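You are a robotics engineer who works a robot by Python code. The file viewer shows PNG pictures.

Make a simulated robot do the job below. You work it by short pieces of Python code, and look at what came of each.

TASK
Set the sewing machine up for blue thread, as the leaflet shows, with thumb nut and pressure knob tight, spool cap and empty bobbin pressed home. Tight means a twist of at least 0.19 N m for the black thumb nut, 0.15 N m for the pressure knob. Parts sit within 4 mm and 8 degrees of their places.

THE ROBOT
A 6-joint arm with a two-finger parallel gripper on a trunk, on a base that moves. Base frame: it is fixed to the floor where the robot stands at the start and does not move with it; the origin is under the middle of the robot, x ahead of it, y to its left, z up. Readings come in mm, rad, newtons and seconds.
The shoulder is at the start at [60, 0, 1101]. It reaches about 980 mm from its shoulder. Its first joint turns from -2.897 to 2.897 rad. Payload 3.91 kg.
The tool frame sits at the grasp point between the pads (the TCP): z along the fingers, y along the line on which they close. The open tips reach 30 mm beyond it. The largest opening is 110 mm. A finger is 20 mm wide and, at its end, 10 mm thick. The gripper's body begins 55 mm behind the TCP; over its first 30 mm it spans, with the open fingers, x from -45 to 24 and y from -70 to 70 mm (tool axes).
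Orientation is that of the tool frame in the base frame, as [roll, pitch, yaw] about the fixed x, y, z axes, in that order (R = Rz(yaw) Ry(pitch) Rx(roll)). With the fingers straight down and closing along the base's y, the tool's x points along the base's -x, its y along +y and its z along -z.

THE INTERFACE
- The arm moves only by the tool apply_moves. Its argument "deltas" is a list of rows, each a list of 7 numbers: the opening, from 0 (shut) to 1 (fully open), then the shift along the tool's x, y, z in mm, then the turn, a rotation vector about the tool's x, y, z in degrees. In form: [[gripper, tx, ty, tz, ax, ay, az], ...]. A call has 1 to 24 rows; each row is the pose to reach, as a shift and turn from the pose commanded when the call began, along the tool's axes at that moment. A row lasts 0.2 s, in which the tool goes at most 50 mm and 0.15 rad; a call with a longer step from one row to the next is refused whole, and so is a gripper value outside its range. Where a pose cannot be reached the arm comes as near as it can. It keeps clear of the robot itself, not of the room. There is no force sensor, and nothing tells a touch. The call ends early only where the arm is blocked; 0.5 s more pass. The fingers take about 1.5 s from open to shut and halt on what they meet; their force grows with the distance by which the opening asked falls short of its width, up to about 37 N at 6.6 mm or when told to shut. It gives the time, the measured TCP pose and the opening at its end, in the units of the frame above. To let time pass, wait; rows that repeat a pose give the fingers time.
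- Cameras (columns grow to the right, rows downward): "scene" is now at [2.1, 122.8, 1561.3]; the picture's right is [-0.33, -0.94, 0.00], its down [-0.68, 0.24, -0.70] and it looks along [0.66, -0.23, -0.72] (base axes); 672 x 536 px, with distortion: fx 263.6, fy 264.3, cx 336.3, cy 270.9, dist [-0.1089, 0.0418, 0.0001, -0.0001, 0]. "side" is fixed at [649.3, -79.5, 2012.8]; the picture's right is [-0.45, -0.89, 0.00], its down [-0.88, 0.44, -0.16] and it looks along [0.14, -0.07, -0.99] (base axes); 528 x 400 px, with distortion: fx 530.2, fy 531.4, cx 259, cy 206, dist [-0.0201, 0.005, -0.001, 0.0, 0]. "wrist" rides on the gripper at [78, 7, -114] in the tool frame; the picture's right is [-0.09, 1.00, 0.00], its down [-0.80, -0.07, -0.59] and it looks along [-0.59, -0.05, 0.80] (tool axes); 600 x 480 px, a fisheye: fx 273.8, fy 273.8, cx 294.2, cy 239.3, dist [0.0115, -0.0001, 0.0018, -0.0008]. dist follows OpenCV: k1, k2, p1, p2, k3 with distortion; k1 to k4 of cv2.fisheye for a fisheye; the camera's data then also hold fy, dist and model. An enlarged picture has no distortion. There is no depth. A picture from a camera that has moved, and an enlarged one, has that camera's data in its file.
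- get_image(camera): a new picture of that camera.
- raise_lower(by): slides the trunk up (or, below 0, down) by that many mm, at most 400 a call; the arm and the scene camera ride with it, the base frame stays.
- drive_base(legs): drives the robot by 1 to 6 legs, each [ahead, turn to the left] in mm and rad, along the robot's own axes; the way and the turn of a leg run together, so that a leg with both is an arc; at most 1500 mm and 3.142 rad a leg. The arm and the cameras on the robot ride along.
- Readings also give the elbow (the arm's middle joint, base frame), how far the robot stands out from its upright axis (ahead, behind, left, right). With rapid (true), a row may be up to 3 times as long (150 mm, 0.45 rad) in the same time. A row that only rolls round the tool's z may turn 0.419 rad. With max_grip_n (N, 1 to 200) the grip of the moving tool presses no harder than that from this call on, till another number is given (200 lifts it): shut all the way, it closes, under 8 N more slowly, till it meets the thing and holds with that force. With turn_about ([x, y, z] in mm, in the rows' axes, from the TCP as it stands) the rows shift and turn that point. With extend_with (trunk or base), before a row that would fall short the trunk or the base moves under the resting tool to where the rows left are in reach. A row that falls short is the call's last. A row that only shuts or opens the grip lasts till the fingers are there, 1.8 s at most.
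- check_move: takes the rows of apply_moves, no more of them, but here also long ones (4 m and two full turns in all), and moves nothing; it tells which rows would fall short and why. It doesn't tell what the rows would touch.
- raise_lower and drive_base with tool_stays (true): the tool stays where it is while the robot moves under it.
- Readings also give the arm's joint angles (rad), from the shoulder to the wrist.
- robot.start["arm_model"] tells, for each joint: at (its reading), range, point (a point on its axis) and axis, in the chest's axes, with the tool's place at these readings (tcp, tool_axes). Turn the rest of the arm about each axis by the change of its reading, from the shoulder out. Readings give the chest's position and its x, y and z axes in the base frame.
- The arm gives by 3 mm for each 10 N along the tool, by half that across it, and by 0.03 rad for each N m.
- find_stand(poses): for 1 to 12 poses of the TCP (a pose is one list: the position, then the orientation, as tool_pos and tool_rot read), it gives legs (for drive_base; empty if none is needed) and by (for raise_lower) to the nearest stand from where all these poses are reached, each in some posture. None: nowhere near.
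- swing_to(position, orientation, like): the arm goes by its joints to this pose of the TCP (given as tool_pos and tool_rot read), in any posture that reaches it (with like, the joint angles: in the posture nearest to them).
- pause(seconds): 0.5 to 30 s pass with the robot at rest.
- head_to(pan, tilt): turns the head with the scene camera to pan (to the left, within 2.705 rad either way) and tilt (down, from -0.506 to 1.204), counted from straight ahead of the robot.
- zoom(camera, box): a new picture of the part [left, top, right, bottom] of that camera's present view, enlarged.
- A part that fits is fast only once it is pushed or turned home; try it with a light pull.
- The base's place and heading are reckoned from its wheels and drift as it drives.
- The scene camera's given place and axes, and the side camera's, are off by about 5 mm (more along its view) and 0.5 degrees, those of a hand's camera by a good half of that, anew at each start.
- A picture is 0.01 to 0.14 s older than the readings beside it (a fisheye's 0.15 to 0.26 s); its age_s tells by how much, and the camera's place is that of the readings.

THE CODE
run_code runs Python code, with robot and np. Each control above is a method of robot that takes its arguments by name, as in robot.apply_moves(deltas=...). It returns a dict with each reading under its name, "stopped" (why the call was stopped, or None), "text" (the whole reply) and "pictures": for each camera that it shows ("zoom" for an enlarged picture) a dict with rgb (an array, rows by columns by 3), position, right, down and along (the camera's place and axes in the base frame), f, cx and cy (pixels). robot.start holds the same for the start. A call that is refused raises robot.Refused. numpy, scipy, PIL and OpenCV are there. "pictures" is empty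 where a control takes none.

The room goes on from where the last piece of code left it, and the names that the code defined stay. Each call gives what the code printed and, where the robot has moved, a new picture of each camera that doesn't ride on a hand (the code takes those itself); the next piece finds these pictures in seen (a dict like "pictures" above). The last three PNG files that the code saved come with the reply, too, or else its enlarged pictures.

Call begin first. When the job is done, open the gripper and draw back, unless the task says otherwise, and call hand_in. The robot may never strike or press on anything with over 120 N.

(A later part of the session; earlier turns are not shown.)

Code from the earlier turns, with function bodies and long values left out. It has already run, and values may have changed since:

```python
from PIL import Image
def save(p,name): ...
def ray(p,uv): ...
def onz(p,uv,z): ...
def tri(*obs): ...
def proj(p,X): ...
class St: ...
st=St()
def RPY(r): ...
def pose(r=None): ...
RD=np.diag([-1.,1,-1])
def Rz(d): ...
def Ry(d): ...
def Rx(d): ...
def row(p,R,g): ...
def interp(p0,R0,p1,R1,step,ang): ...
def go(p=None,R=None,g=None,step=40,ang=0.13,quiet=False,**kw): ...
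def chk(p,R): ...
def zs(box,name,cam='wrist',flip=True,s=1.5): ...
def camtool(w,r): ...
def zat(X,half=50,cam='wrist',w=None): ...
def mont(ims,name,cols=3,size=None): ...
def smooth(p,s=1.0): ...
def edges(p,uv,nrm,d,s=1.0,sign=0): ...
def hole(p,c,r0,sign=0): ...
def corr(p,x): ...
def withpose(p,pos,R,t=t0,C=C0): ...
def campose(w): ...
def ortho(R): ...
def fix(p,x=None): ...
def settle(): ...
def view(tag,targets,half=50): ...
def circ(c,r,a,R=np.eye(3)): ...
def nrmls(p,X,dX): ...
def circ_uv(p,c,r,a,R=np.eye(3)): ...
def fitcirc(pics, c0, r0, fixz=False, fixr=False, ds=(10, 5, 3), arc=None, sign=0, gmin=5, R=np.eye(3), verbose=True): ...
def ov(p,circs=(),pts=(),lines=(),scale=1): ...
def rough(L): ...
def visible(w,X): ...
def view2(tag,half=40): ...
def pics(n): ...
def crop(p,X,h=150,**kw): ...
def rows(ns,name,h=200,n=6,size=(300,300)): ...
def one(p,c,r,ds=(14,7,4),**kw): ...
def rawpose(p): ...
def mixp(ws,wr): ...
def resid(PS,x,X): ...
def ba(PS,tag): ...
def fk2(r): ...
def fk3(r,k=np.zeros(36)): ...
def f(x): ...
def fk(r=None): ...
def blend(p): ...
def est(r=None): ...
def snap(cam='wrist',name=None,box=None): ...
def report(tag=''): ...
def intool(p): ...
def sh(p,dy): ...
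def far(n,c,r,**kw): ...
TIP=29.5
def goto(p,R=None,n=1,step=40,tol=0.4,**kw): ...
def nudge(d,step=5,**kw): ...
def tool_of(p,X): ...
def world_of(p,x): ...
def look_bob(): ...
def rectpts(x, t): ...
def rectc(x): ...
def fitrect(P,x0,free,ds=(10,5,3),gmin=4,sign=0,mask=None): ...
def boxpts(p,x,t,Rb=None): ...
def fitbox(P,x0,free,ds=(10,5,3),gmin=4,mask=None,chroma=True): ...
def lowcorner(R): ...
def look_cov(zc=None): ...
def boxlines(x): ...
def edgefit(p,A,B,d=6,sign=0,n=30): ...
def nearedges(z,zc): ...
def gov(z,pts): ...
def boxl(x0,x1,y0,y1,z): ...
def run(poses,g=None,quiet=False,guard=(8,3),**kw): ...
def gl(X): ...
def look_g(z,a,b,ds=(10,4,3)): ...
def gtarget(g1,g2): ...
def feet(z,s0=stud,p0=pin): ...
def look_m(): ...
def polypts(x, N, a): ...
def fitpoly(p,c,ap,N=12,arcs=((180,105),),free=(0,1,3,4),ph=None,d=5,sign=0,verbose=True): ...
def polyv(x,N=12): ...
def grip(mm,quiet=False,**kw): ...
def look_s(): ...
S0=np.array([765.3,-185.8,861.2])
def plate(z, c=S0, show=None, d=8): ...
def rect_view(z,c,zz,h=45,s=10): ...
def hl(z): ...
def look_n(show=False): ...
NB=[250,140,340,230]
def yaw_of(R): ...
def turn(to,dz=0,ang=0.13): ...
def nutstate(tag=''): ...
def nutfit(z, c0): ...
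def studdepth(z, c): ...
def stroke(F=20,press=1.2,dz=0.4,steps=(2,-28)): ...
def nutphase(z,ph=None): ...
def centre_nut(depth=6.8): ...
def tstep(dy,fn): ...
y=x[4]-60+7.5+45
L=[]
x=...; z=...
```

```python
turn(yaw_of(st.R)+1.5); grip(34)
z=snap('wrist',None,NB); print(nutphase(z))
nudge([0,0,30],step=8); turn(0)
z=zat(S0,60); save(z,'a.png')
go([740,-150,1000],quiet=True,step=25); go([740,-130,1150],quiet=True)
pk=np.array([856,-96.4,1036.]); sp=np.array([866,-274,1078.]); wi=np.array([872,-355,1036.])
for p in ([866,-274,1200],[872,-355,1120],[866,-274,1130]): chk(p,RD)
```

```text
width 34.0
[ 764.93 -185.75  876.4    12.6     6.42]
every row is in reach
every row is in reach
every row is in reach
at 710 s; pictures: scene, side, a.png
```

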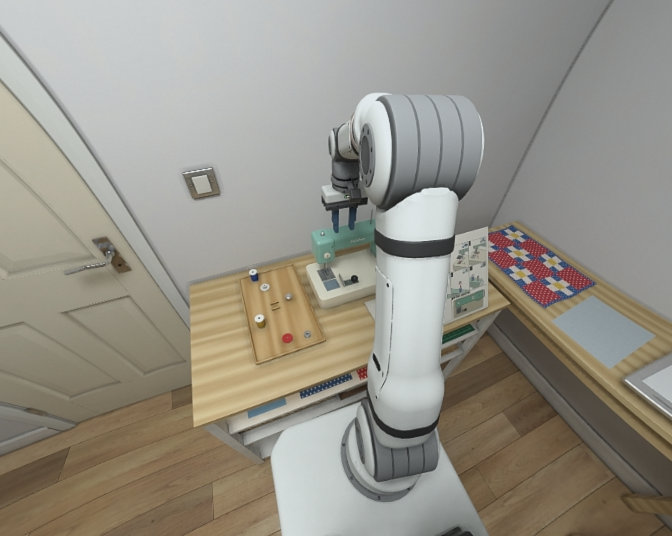

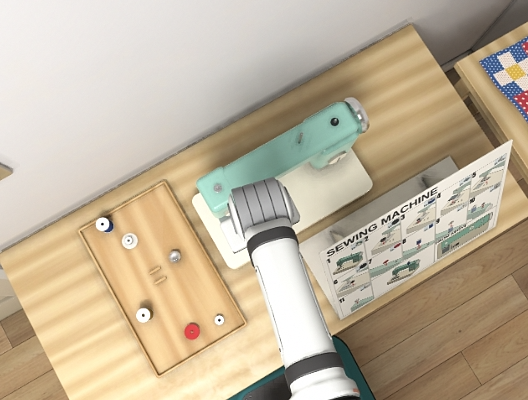

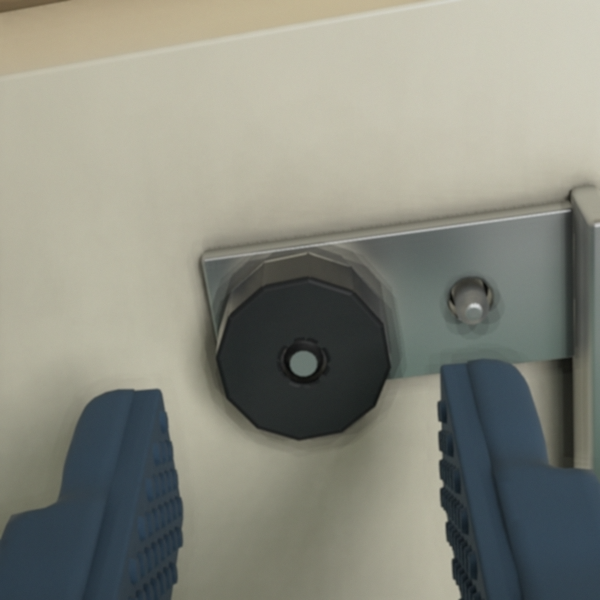

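```python
grip(90)
TV=[]
for p,R in [([850,-274,1150],RD),([850,-300,1145],Rz(-60)@Ry(-25)@RD),([850,-320,1145],Rz(45)@Ry(-15)@RD),([890,-340,1145],Rz(0)@Ry(-15)@RD),([830,-320,1135],Rz(-10)@Ry(-35)@RD)]:
    go(p,R,quiet=True); settle(); report(); w=snap('wrist')
    TV.append(dict(w=w,sp=zat(sp-[0,0,25],55,w=w),wi=zat(wi-[0,0,8],40,w=w)))
mont([v[k]['rgb'] for k in('sp','wi') for v in TV[:3]],'a.png',3)
mont([v[k]['rgb'] for k in('sp','wi') for v in TV[3:]],'b.png',2)
```

```text
width 90.4
 t 713.3 est [ 848.93 -272.94 1146.11] err [-1.07  1.06 -3.89] rerr [-0.09  0.01  0.09] w 90.4 j6 -0.365
 t 715.9 est [ 850.23 -299.86 1142.95] err [ 0.23  0.14 -2.05] rerr [-0.16 -0.27 -0.14] w 90.4 j6 0.925
 t 719.9 est [ 849.29 -320.01 1143.01] err [-0.71 -0.01 -1.99] rerr [ 0.06 -0.21 -0.24] w 90.4 j6 -1.356
 t 722.1 est [ 890.33 -339.31 1142.75] err [ 0.33  0.69 -2.25] rerr [ 0.06 -0.37  0.27] w 90.4 j6 -0.51
 t 723.8 est [ 830.31 -319.75 1133.25] err [ 0.31  0.25 -1.75] rerr [ 0.   -0.1   0.21] w 90.4 j6 -0.621
at 724 s; pictures: scene, side, a.png, b.png
```

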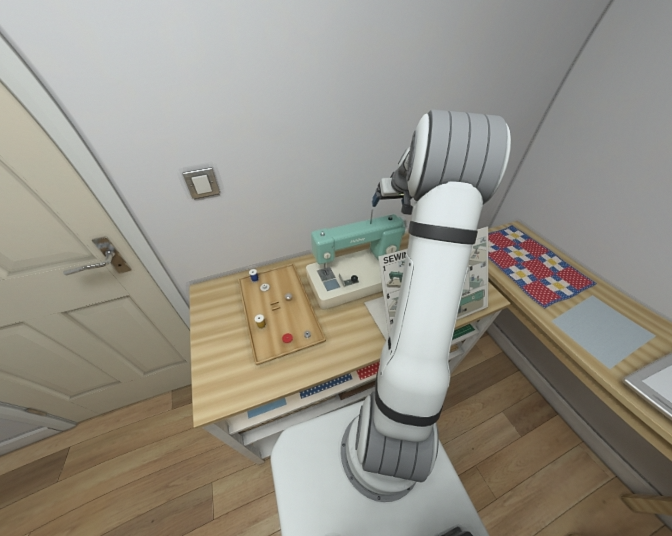

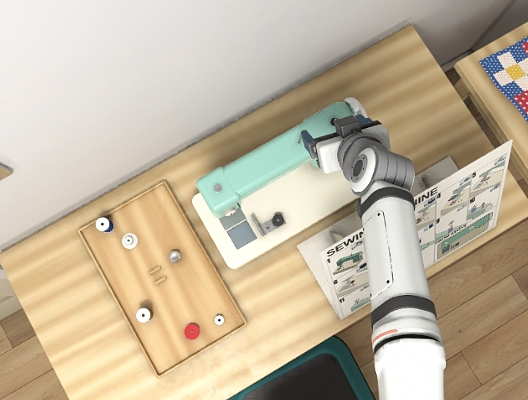

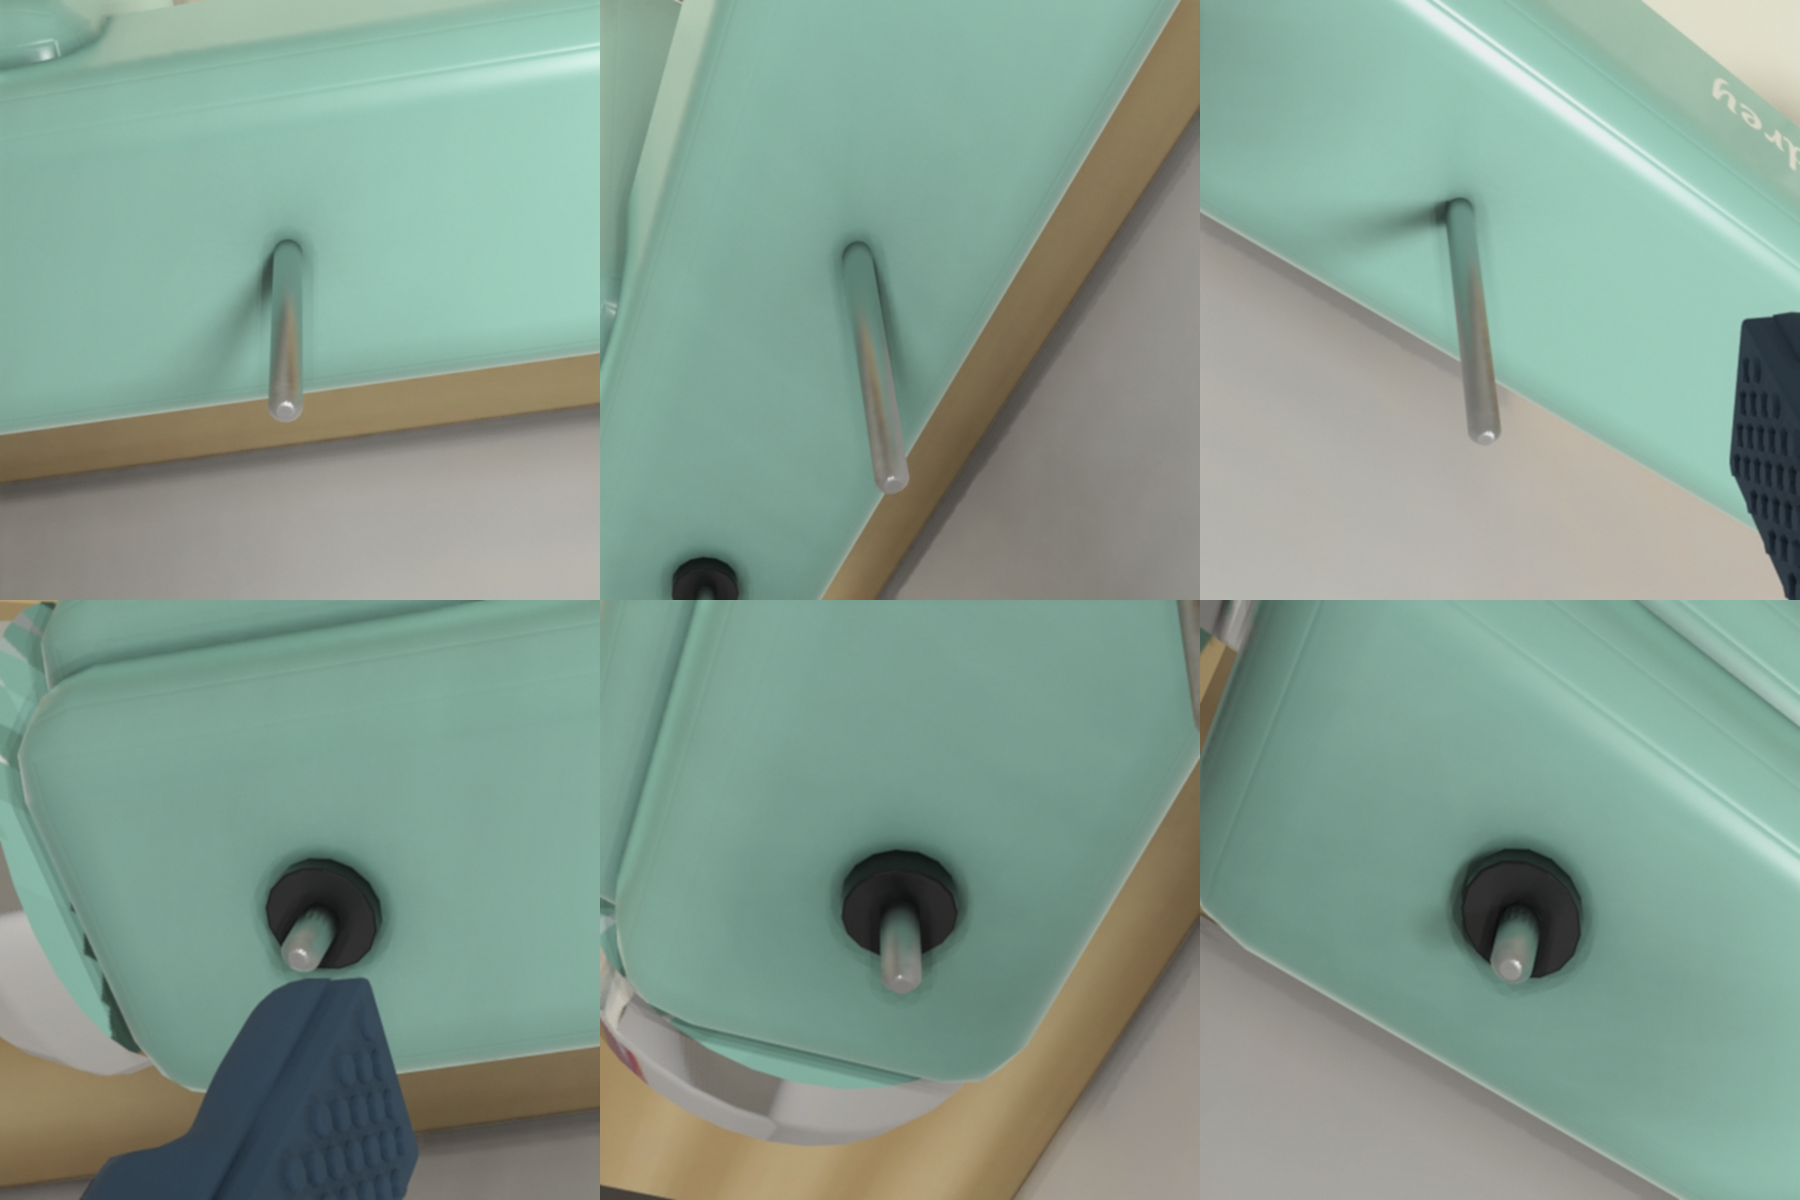

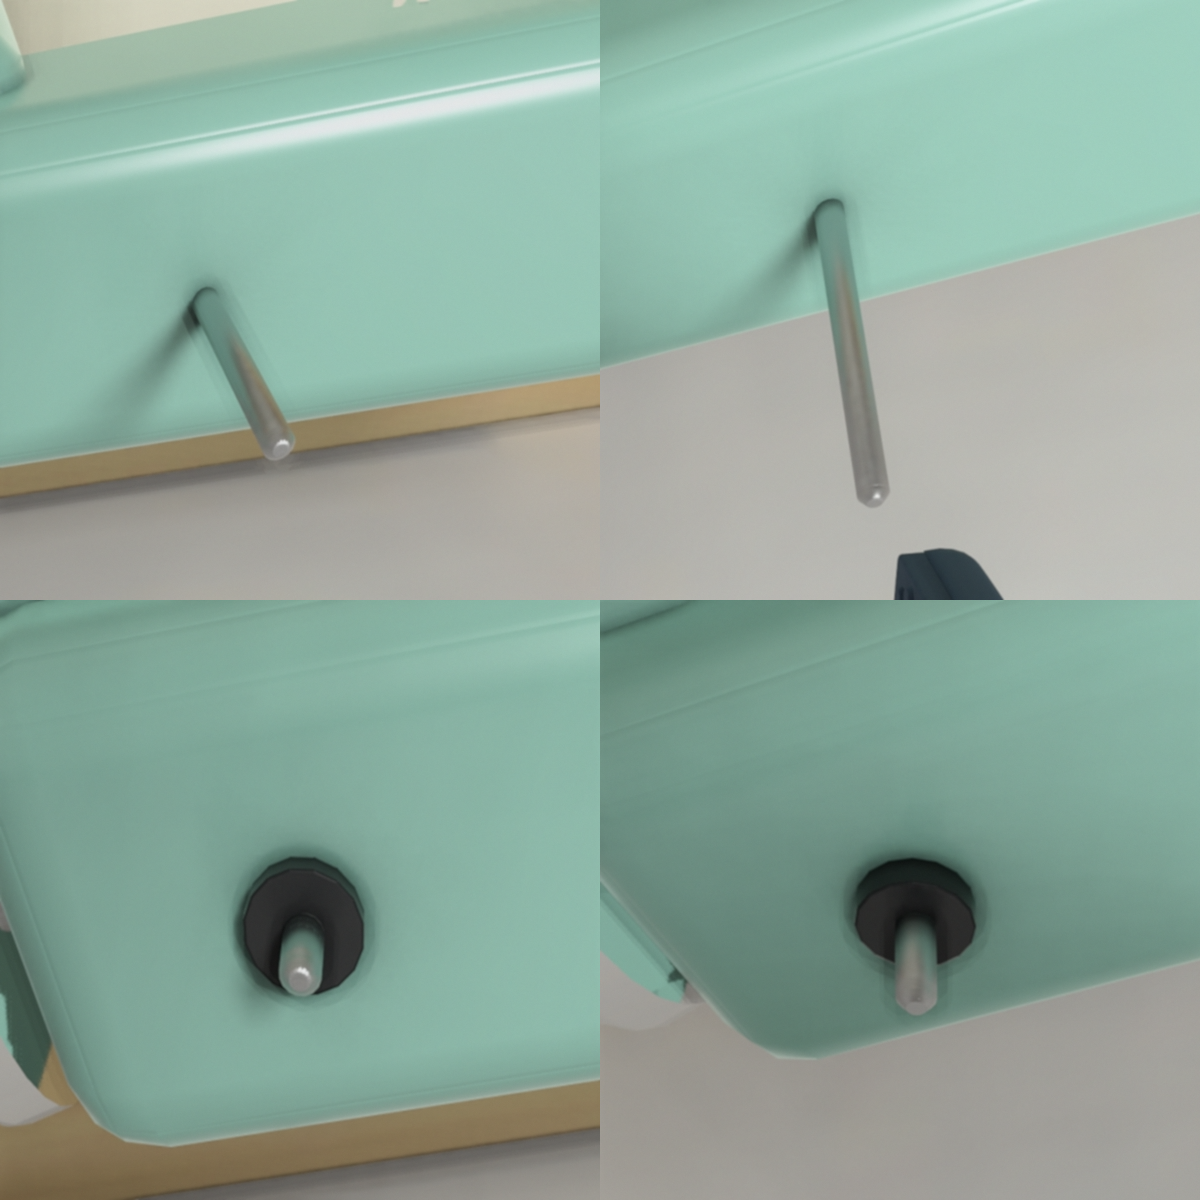

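```python
SP=[v['sp'] for v in TV]; WI=[v['wi'] for v in TV]
sp,e=tri(*zip(SP,[(286,409),(292,484),(285,437),(280,449),(273,500)])); print(sp,e)
wi,e=tri(*zip(WI,[(298,358),(302,382),(310,368),(300,379),(318,408)])); print(wi,e)
spb,e=tri(*zip(SP,[(287,254),(257,254),(260,210),(204,302),(229,211)])); print(spb,e)
f1=fitcirc(SP,spb,2.5,arc=(0,70),ds=(6,3,3),sign=1,fixr=True)
wt=fitcirc(WI,np.r_[wi[:2],1024],8,arc=[(100,30),(-100,30)],ds=(12,6,3),sign=1)
wb=fitcirc(WI,np.r_[wi[:2],1020],8,arc=(0,60),ds=(12,6,3),sign=1)
mont([crop(p,spb,100,circs=[f1]) for p in SP]+[crop(p,wi,100,circs=[wt,wb]) for p in WI],'a.png',5,(360,360))
```

```text
[ 867.04 -276.49 1082.34] [0.59 0.33 0.44 0.47 0.21]
[ 872.23 -355.78 1039.75] [0.28 0.36 0.7  0.36 0.74]
[ 867.16 -276.43 1023.26] [0.32 0.37 0.54 0.55 0.38]
circ [ 866.73 -276.32 1023.76] d 5.0 res [0.69 0.59 2.95 1.98 0.52] n [35, 35, 31, 34, 35]
circ [ 872.61 -356.47 1025.83] d 16.72 res [2.58 0.98 0.72 0.53 2.41] n [30, 30, 30, 30, 30]
circ [ 872.22 -356.44 1022.95] d 16.12 res [2.02 0.26 0.57 4.88 0.65] n [30, 30, 30, 30, 30]
at 724 s; pictures: a.png
```

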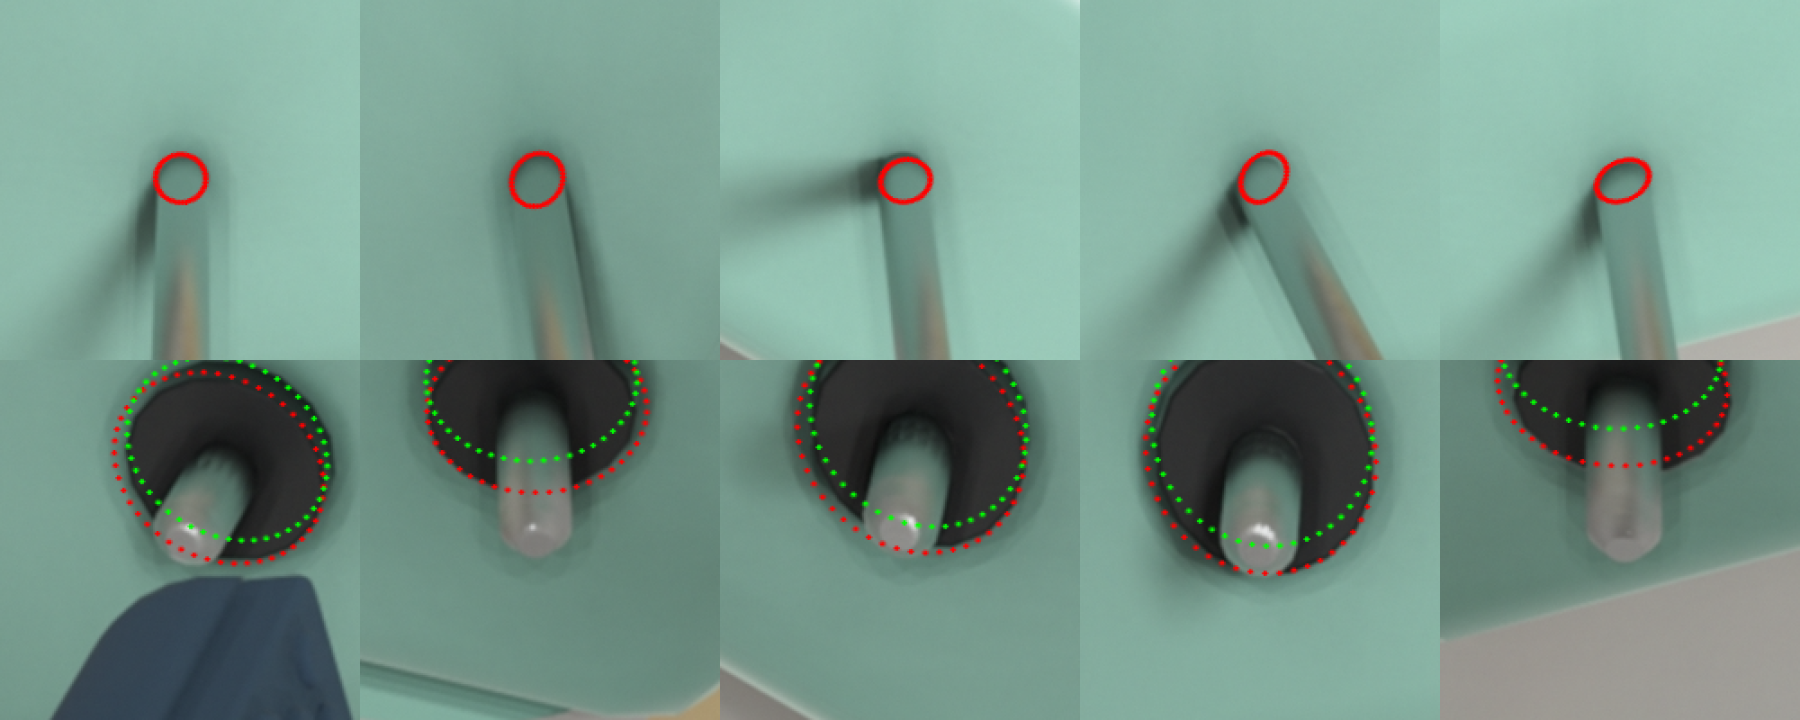

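```python
sp=np.array([867.0,-276.45,1082.3]); spz=1023.2; wi=np.array([872.25,-356.0,1039.8])
red=np.array([635.5,90.2,816.3])
go([740,-130,1170],RD,quiet=True)
go([660,60,1050],RD,quiet=True)
grip(46)
goto(red+[0,0,25]-RD@[0,0.2,TIP-4],RD,step=30,n=0)
z=zat(red,55); c1,r1=fitcirc([z],red,17,fixz=True,ds=(14,6,3),arc=(180,110)); c2,r2=fitcirc([z],c1,3.3,fixz=True,ds=(5,3))
cb,_=fitcirc([z],c1-[0,0,3],r1,fixz=True,fixr=True,ds=(8,4),arc=(0,50))
Image.fromarray(ov(z,[(c1,r1),(c2,r2),(c1-[0,0,3],r1)],scale=1.5)).save('a.png')
```

```text
width 46.4
goto err [ 0.14  2.06 -2.65] rerr [-0.08 -0.06 -0.24] j6 0.335
circ [635.58  90.29 816.3 ] d 33.8 res [0.27] n [55]
circ [635.3   90.36 816.3 ] d 6.3 res [0.8] n [90]
circ [636.62  90.15 813.3 ] d 33.8 res [0.33] n [25]
at 731 s; pictures: scene, side, a.png
```

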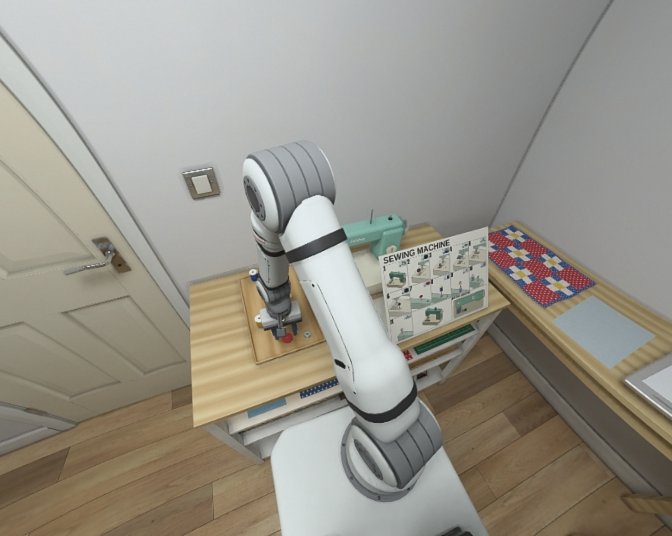

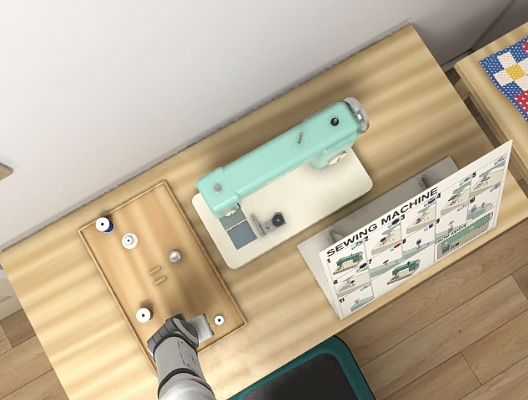

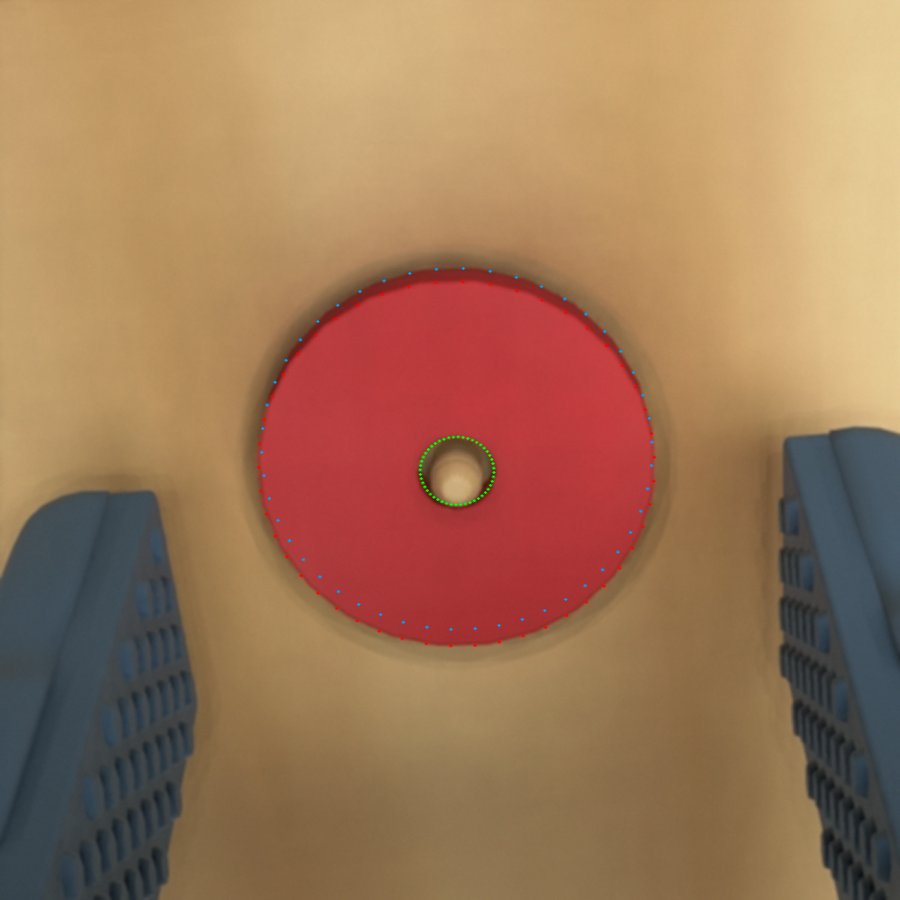

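```python
def servo(fit,gp,tol=0.45,tolz=0.6,n=4,pre=0):
    for it in range(n):
        z,c=fit(); d=c-world_of(z,gp); d[2]+=pre; print(' servo',d)
        if np.linalg.norm(d[:2])<tol and abs(d[2])<tolz: break
        if it<n-1:
            big=np.linalg.norm(d)>4
            nudge(d*([1,1,1] if big else [0.65,0.65,0.8]),step=6)
    return z,c
def fit_red():
    z=zat(red,55); return z,fitcirc([z],red,16.9,fixz=True,fixr=True,ds=(14,6,3),arc=(180,70),verbose=False)[0]
gp=np.array([0,0.2,TIP-4])
z0,c=servo(fit_red,gp)
grip(0,max_grip_n=10)
z1,c=fit_red(); hr=tool_of(z1,c); print(hr)
nudge([0,0,10],step=2); nudge([0,0,25],step=10)
z2=zat(red+[0,0,35],55); c2,_=fitcirc([z2],world_of(z2,hr),16.9,fixr=True,ds=(8,4,3),arc=[(180,70),(0,0)][:1],fixz=True); print(tool_of(z2,c2),st.r['width'])
mont([z0['rgb'],ov(z1,[(c,16.9)]),ov(z2,[(c2,16.9),(c2,3.2),(c2-[0,0,3],16.9)])],'a.png')
```

```text
servo [  0.03  -1.86 -22.47]
 servo [-0.26  1.79 -0.22]
 servo [-0.59  0.86 -0.1 ]
 servo [ 0.16 -0.47 -0.12]
width 33.8
[ 0.27  0.24 26.3 ]
circ [633.5   91.22 849.6 ] d 33.8 res [0.24] n [35]
[ 0.31  0.22 26.3 ] 33.8
at 740 s; pictures: scene, side, a.png
```

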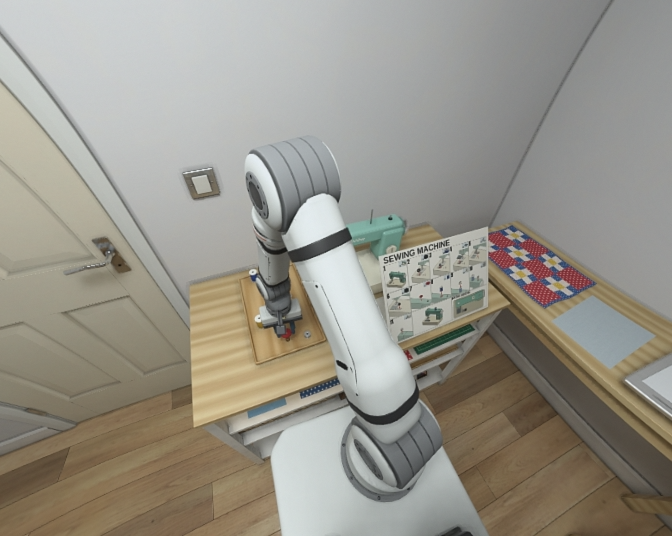

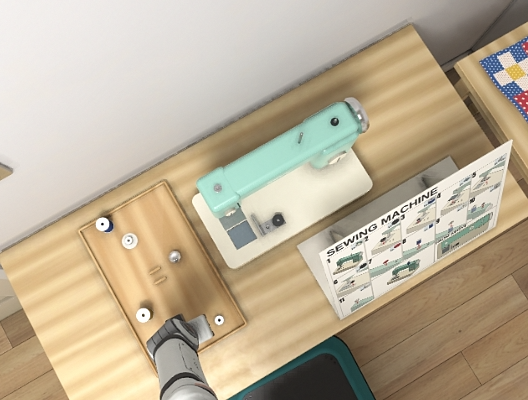

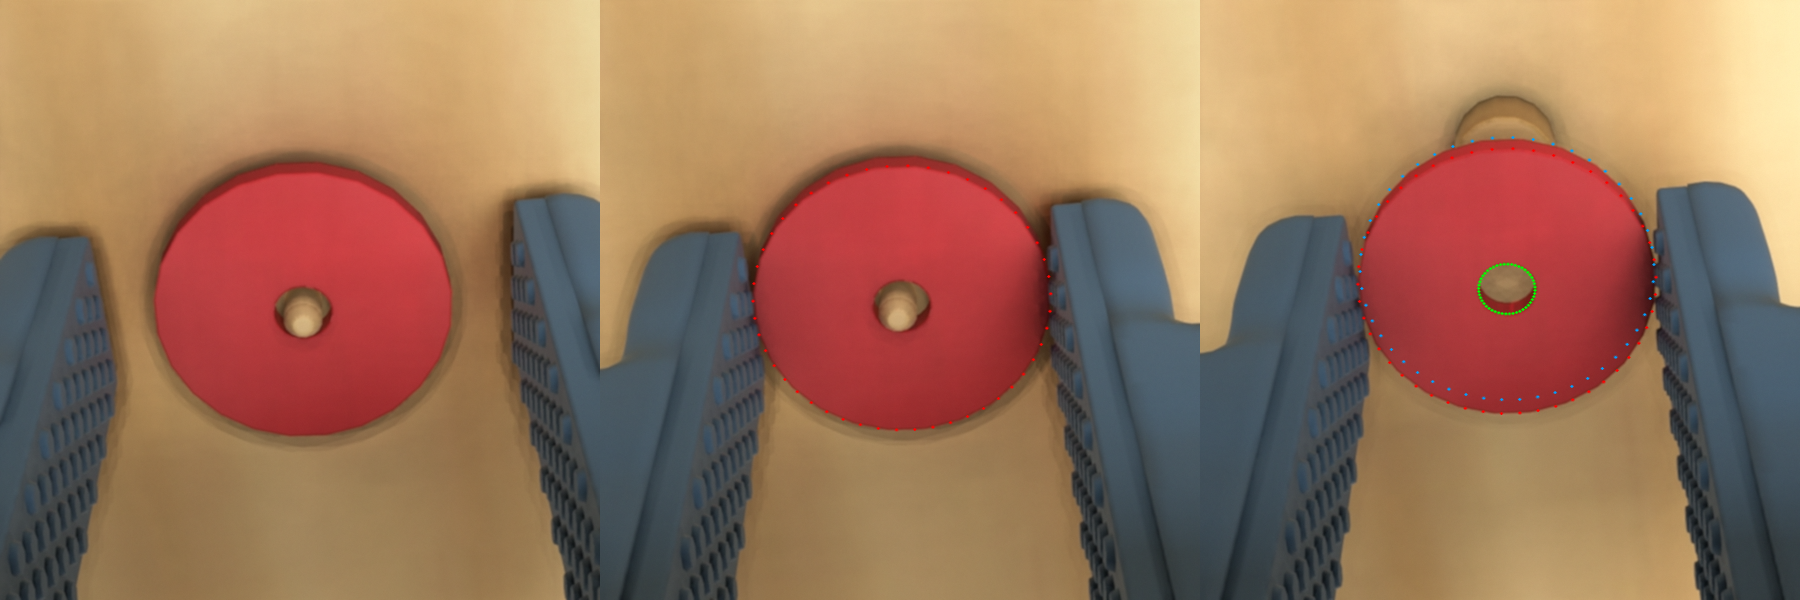

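```python
hr=np.array([0.15,0.23,26.0])
go([660,60,1050],quiet=True,step=30); go([740,-60,1160],quiet=True,step=35); go([850,-260,1160],quiet=True,step=35)
goto(sp+[0,0,3+12]-RD@hr,RD,step=15,n=0)
def foot(z,zz=spz,c0=None):
    c0=np.r_[sp[:2],zz] if c0 is None else c0
    return fitcirc([z],c0,2.5,arc=(0,70),ds=(14,6,3),sign=1,fixr=True,fixz=True,verbose=False)[0]
def look_r():
    z=snap('wrist',None,[240,110,350,220]); a=world_of(z,hr); f=foot(z); print('felt',a,'foot-felt',f-a)
    return z,ov(z,[(f,2.5),(a,3.2),(np.r_[a[:2],sp[2]],1.1),(a,16.9)],scale=1.5),f-a
z,i1,d=look_r()
nudge([d[0]*.8,d[1]*.8,-10.3],step=4)
z,i2,d=look_r()
mont([i1,i2],'a.png',2)
```

```text
goto err [-0.8   0.59  0.65] rerr [-0.16  0.04 -0.2 ] j6 -0.354
felt [ 866.09 -276.32 1098.05] foot-felt [  0.84   0.06 -74.85]
felt [ 866.84 -276.53 1087.36] foot-felt [ -0.17   0.2  -64.16]
at 748 s; pictures: scene, side, a.png
```

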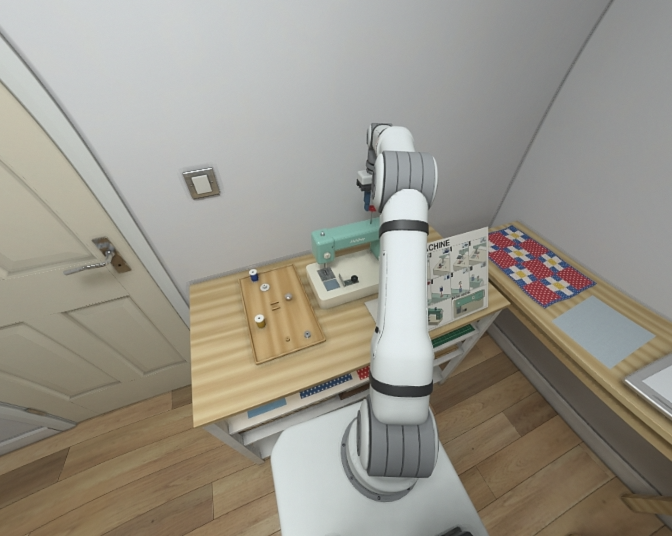

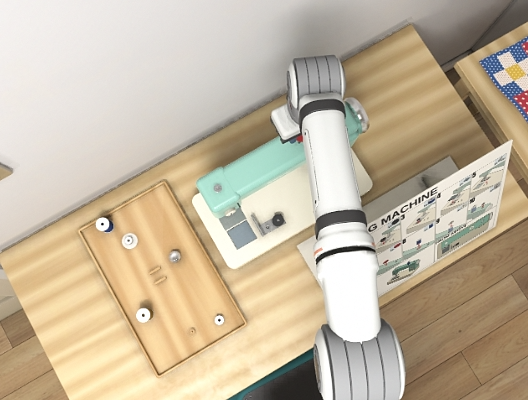

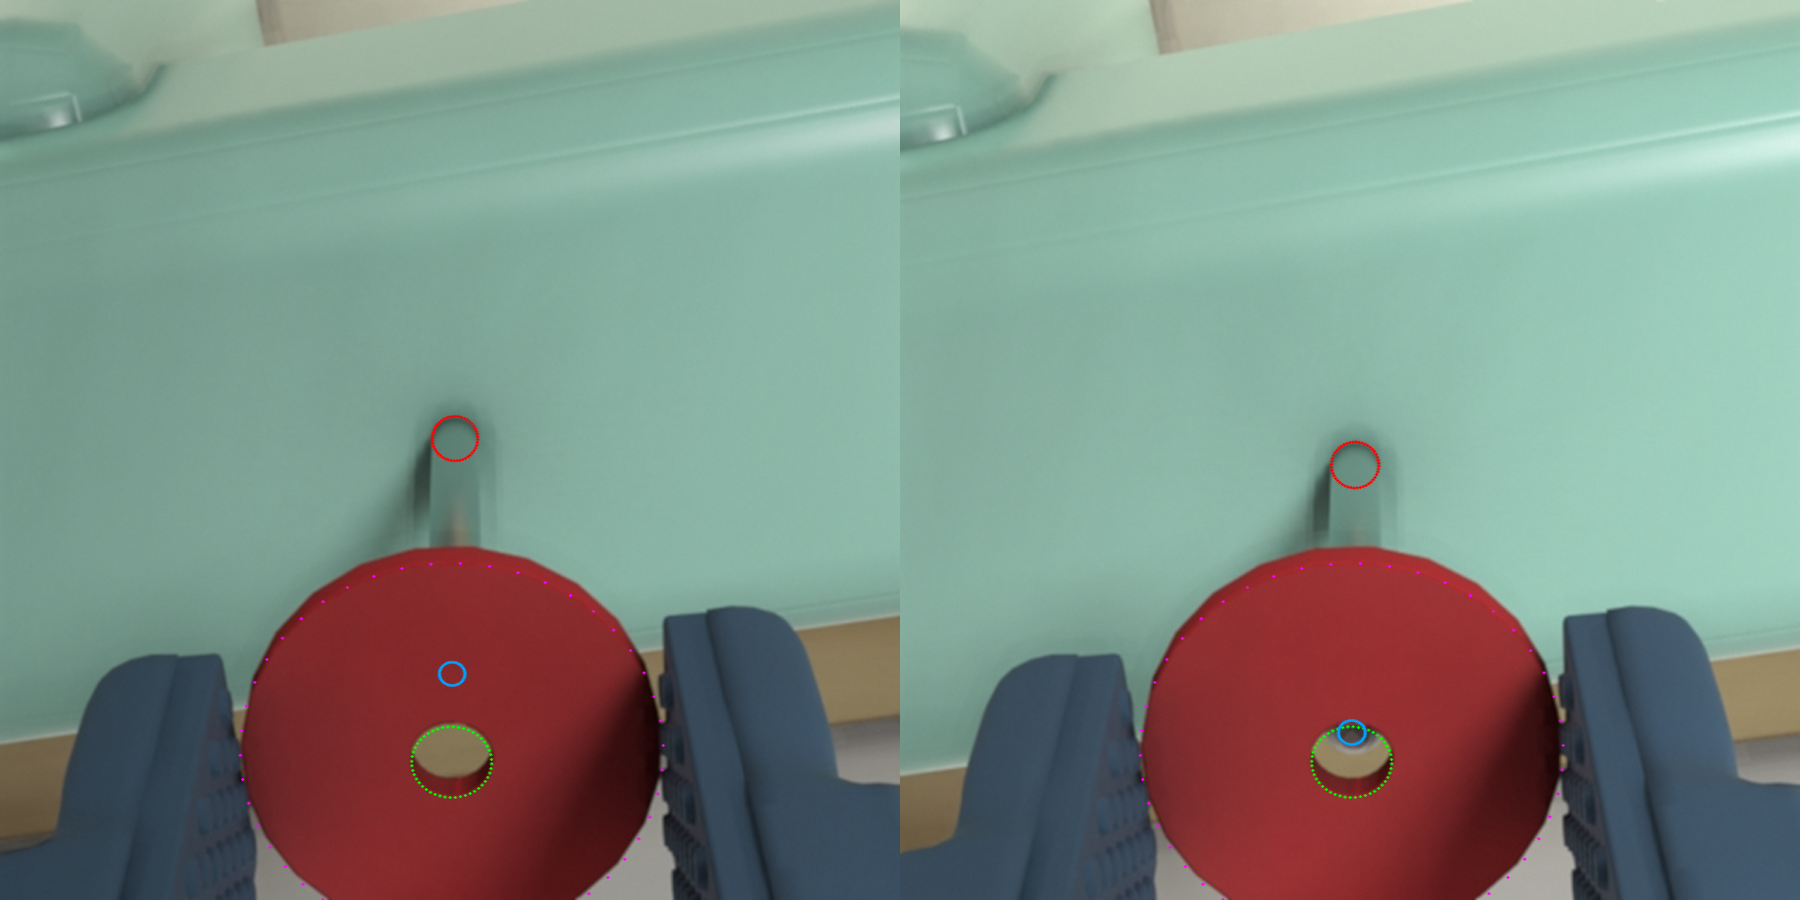

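```python
ims=[]
for dz in (-9,-17,-17):
    nudge([0,0,dz],step=3); z=snap('wrist',None,[240,140,350,250]); a=world_of(z,hr); lag=z['fk'][0]-st.p; print(a,lag); ims.append(ov(z,[(a,3.2),(a,16.9)]))
    if lag[2]>0.8: break
mont(ims,'a.png')
```

```text
[ 867.5  -276.8  1078.81] [ 0.88  0.85 -1.58]
[ 867.12 -277.37 1061.39] [ 0.49  0.28 -2.01]
[ 867.8  -276.94 1044.37] [ 1.16  0.72 -2.02]
at 753 s; pictures: scene, side, a.png
```

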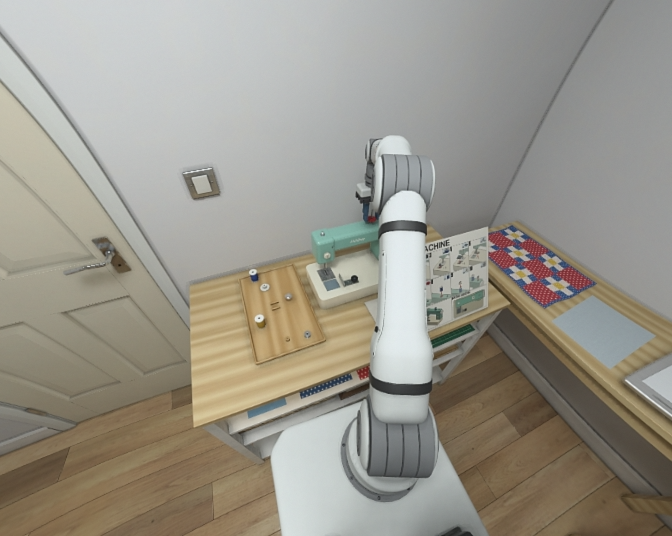

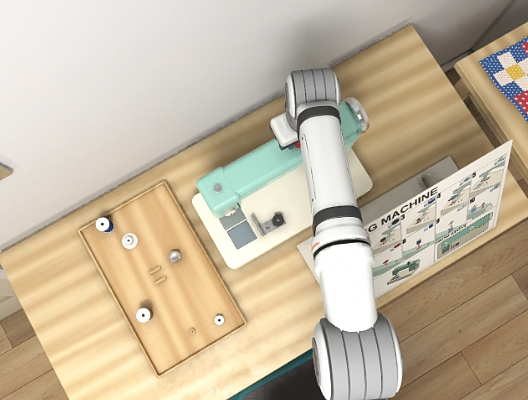

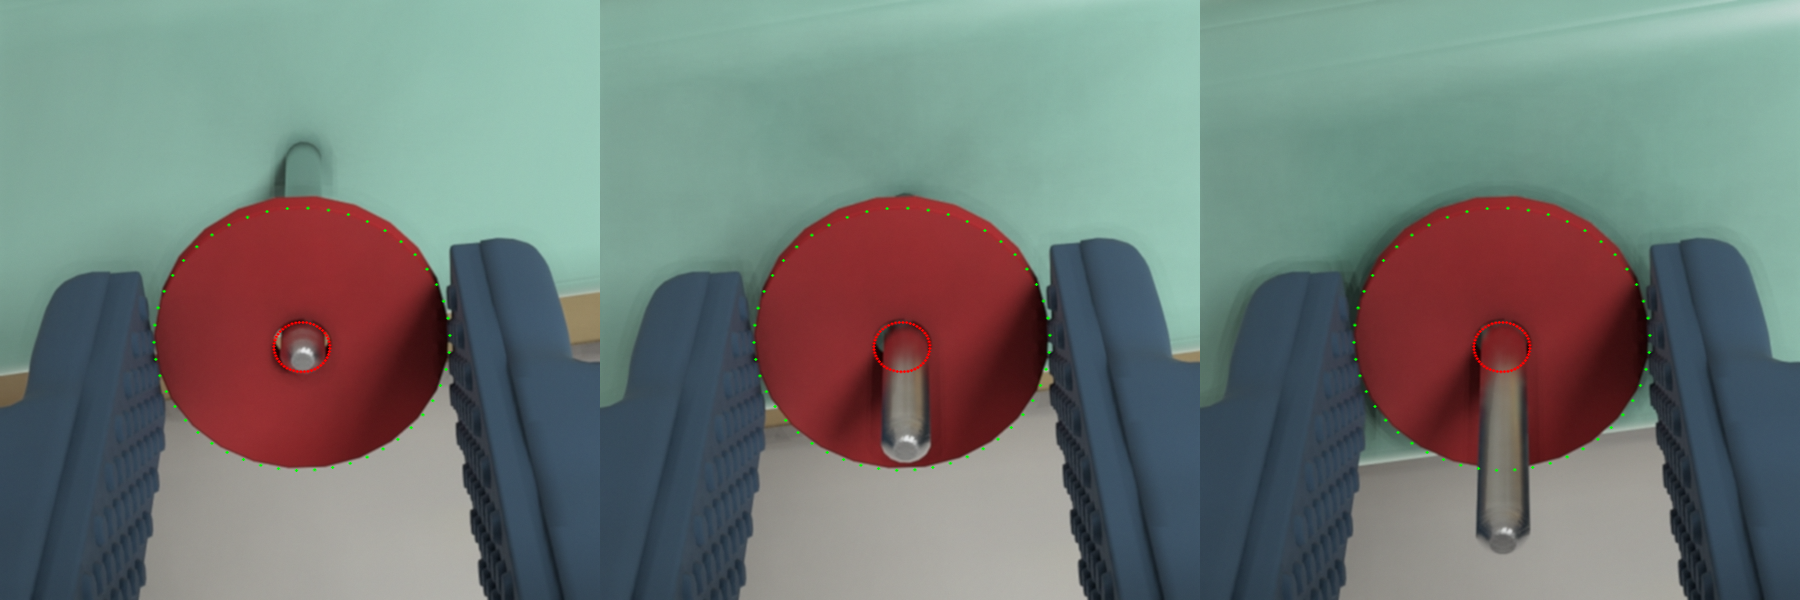

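```python
nudge([-0.2,0.2,-16.8],step=3); report()
grip(46)
nudge([0,0,30],step=10)
z=zat(np.r_[sp[:2],1040],60); c,r=fitcirc([z],np.r_[sp[:2],spz+3],16.9,fixr=True,ds=(8,4,3),arc=[(120,40),(-120,40)])
Image.fromarray(ov(z,[(c,r)])).save('a.png')
nudge([0,0,70],step=25)
go([740,-60,1160],quiet=True); go([850,150,1000],quiet=True)
blu=np.array([932.9,165.5,847.])
BVs=[]
for p,R in [([915,165,930],RD),([915,140,925],Rz(50)@Ry(-15)@RD),([915,180,925],Rz(-50)@Ry(-15)@RD)]:
    go(p,R,quiet=True); settle(); BVs.append(zat(blu-[0,0,12],55))
mont([p['rgb'] for p in BVs],'b.png')
```

```text
t 755.2 est [ 867.39 -276.49 1053.07] err [ 0.8   1.12 -2.52] rerr [-0.14  0.07 -0.19] w 33.8 j6 -0.354
width 46.4
circ [ 867.86 -277.29 1024.99] d 33.8 res [0.21] n [40]
at 771 s; pictures: scene, side, a.png, b.png
```

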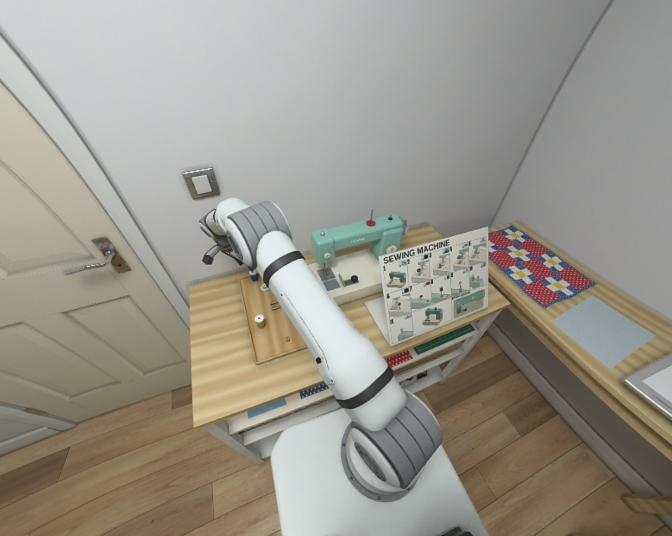

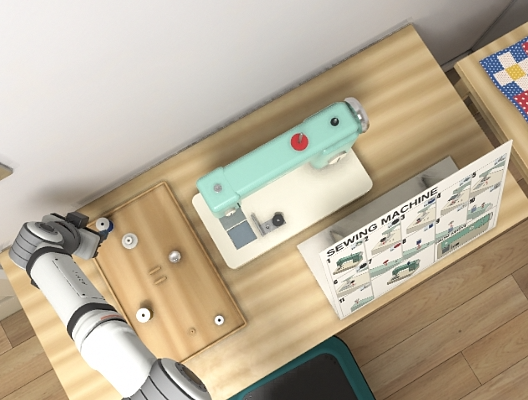

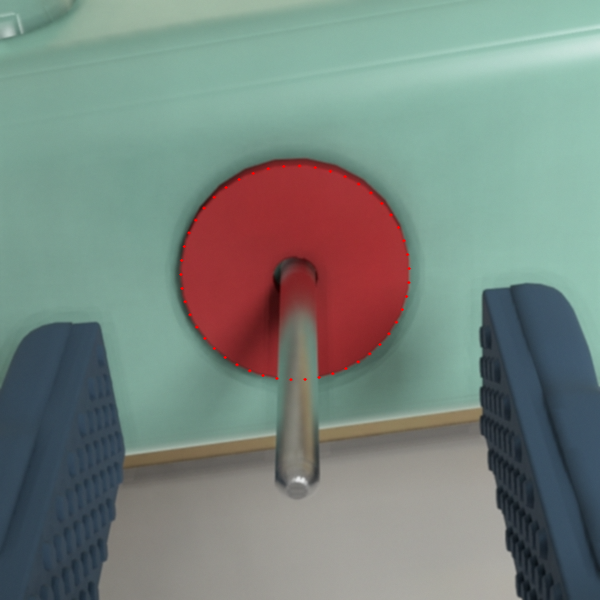

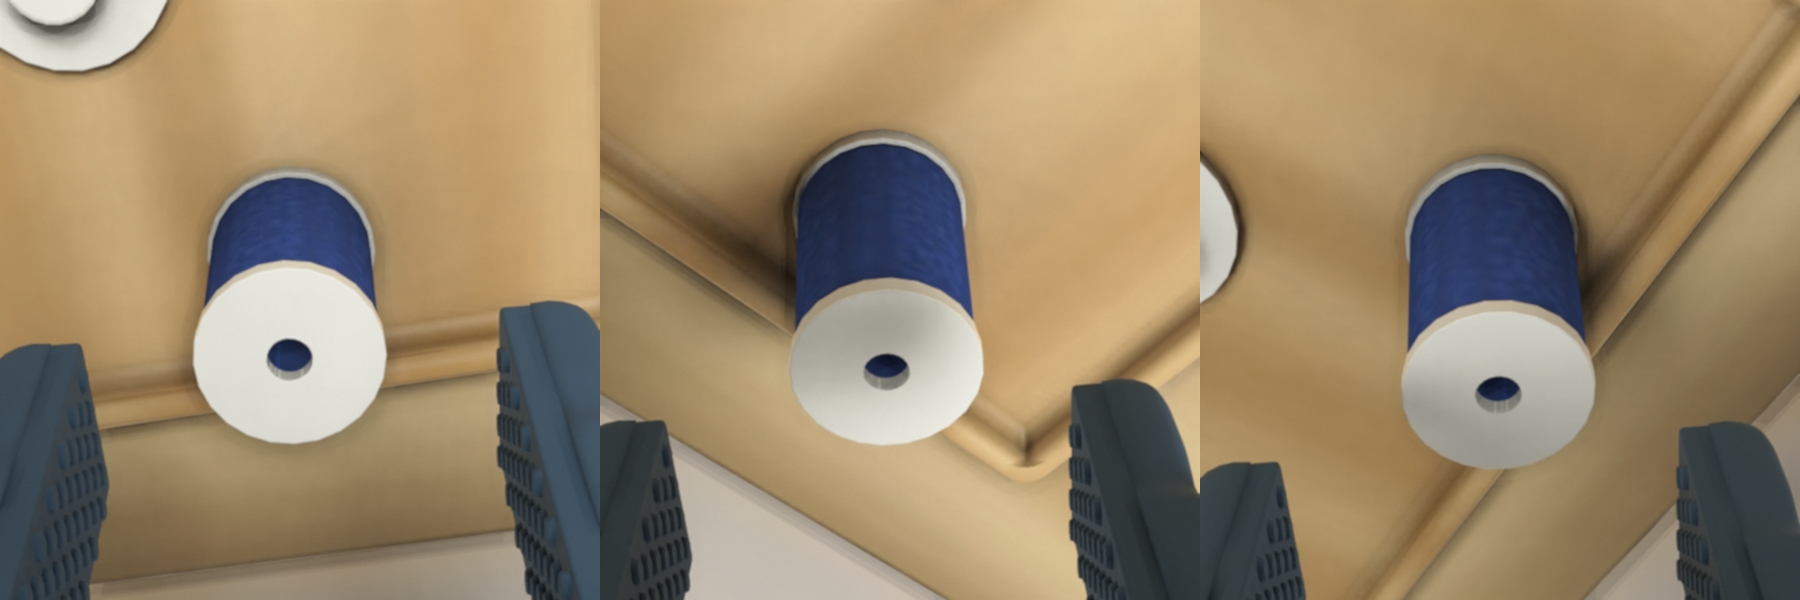

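```python
c0=tri(*zip(BVs,[(289,359),(286,372),(298,395)])); print(c0)
blu,rb=fitcirc(BVs,c0[0],15,arc=(180,95),ds=(6,3,3))
bb,r_=fitcirc(BVs,np.r_[blu[:2],805.8],rb,arc=(0,60),ds=(6,3,3),fixr=True)
h,r_=fitcirc(BVs,blu,3.5,ds=(3,3),fixz=True,sign=1)
print('corner in',onz(BVs[1],(425,440),806),'rim inner',onz(BVs[1],(520,350),806),onz(BVs[1],(150,280),806),onz(BVs[2],(400,285),806))
print('rim outer top', onz(BVs[1],(425,480),812))
```

```text
(array([933.77, 163.04, 849.41]), array([0.48, 0.28, 0.49]))
circ [934.05 163.41 848.35] d 29.93 res [0.18 0.21 2.49] n [47, 47, 28]
circ [935.08 163.21 807.06] d 29.93 res [0.65 0.82 1.06] n [30, 30, 30]
circ [934.11 163.41 848.35] d 7.04 res [0.14 0.14 2.81] n [90, 90, 67]
corner in [949.87 221.86 806.  ] rim inner [922.42 217.42 806.  ] [959.81 155.98 806.  ] [956.23 165.65 806.  ]
rim outer top [953.81 225.71 812.  ]
at 771 s; pictures: none, as the robot has not moved
```

```python
blu=np.array([934.0,163.3,848.8])
grip(42)
gp=np.array([0,0.2,TIP-41.5])
goto(blu+[0,0,55]-RD@gp,RD,step=25,n=0)
def fit_blu():
    z=zat(blu,55); return z,fitcirc([z],blu,14.97,fixz=True,ds=(14,6,3),arc=(180,70),verbose=True)[0]
servo(fit_blu,gp,pre=15,n=2)
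z0,c=servo(fit_blu,gp,tol=0.7,n=3)
grip(0,max_grip_n=15)
z1=zat(blu,55); c,r=fitcirc([z1],blu,3.5,fixz=True,ds=(10,4,3),sign=1,arc=(0,110)); c,r=fitcirc([z1],c,14.97,fixr=True,ds=(5,3),arc=[(180,60),(0,40)]); hs=tool_of(z1,c); print(hs)
nudge([0,0,40],step=10)
z2=snap('wrist',None,[230,145,360,275]); a=world_of(z2,hs); dn=z2['fk'][1][:,2]
mont([z0['rgb'],ov(z1,[(c,14.97),(c,3.5)]),ov(z2,[(a,14.97),(a,3.5),(a+43*dn,14.97)])],'a.png')
```

```text
width 42.9
goto err [ 0.6  -0.73 -1.48] rerr [-0.   -0.04 -0.15] j6 0.286
circ [933.6  162.97 848.8 ] d 29.77 res [0.23] n [35]
 servo [ -0.8    0.43 -38.67]
circ [934.34 163.51 848.8 ] d 29.84 res [0.26] n [35]
 servo [ 1.29  0.13 -1.  ]
circ [934.34 163.51 848.8 ] d 29.84 res [0.27] n [35]
 servo [  1.29   0.13 -16.  ]
circ [935.62 162.6  848.8 ] d 29.91 res [0.28] n [35]
 servo [ 0.58 -0.67  0.07]
circ [933.78 162.18 848.8 ] d 29.52 res [0.28] n [35]
 servo [-1.14 -0.61  1.15]
width 28.6
circ [934.51 163.   848.8 ] d 7.17 res [0.14] n [49]
circ [934.77 162.94 848.51] d 29.94 res [0.31] n [50]
[  0.87   0.09 -12.03]
at 785 s; pictures: scene, side, a.png
```

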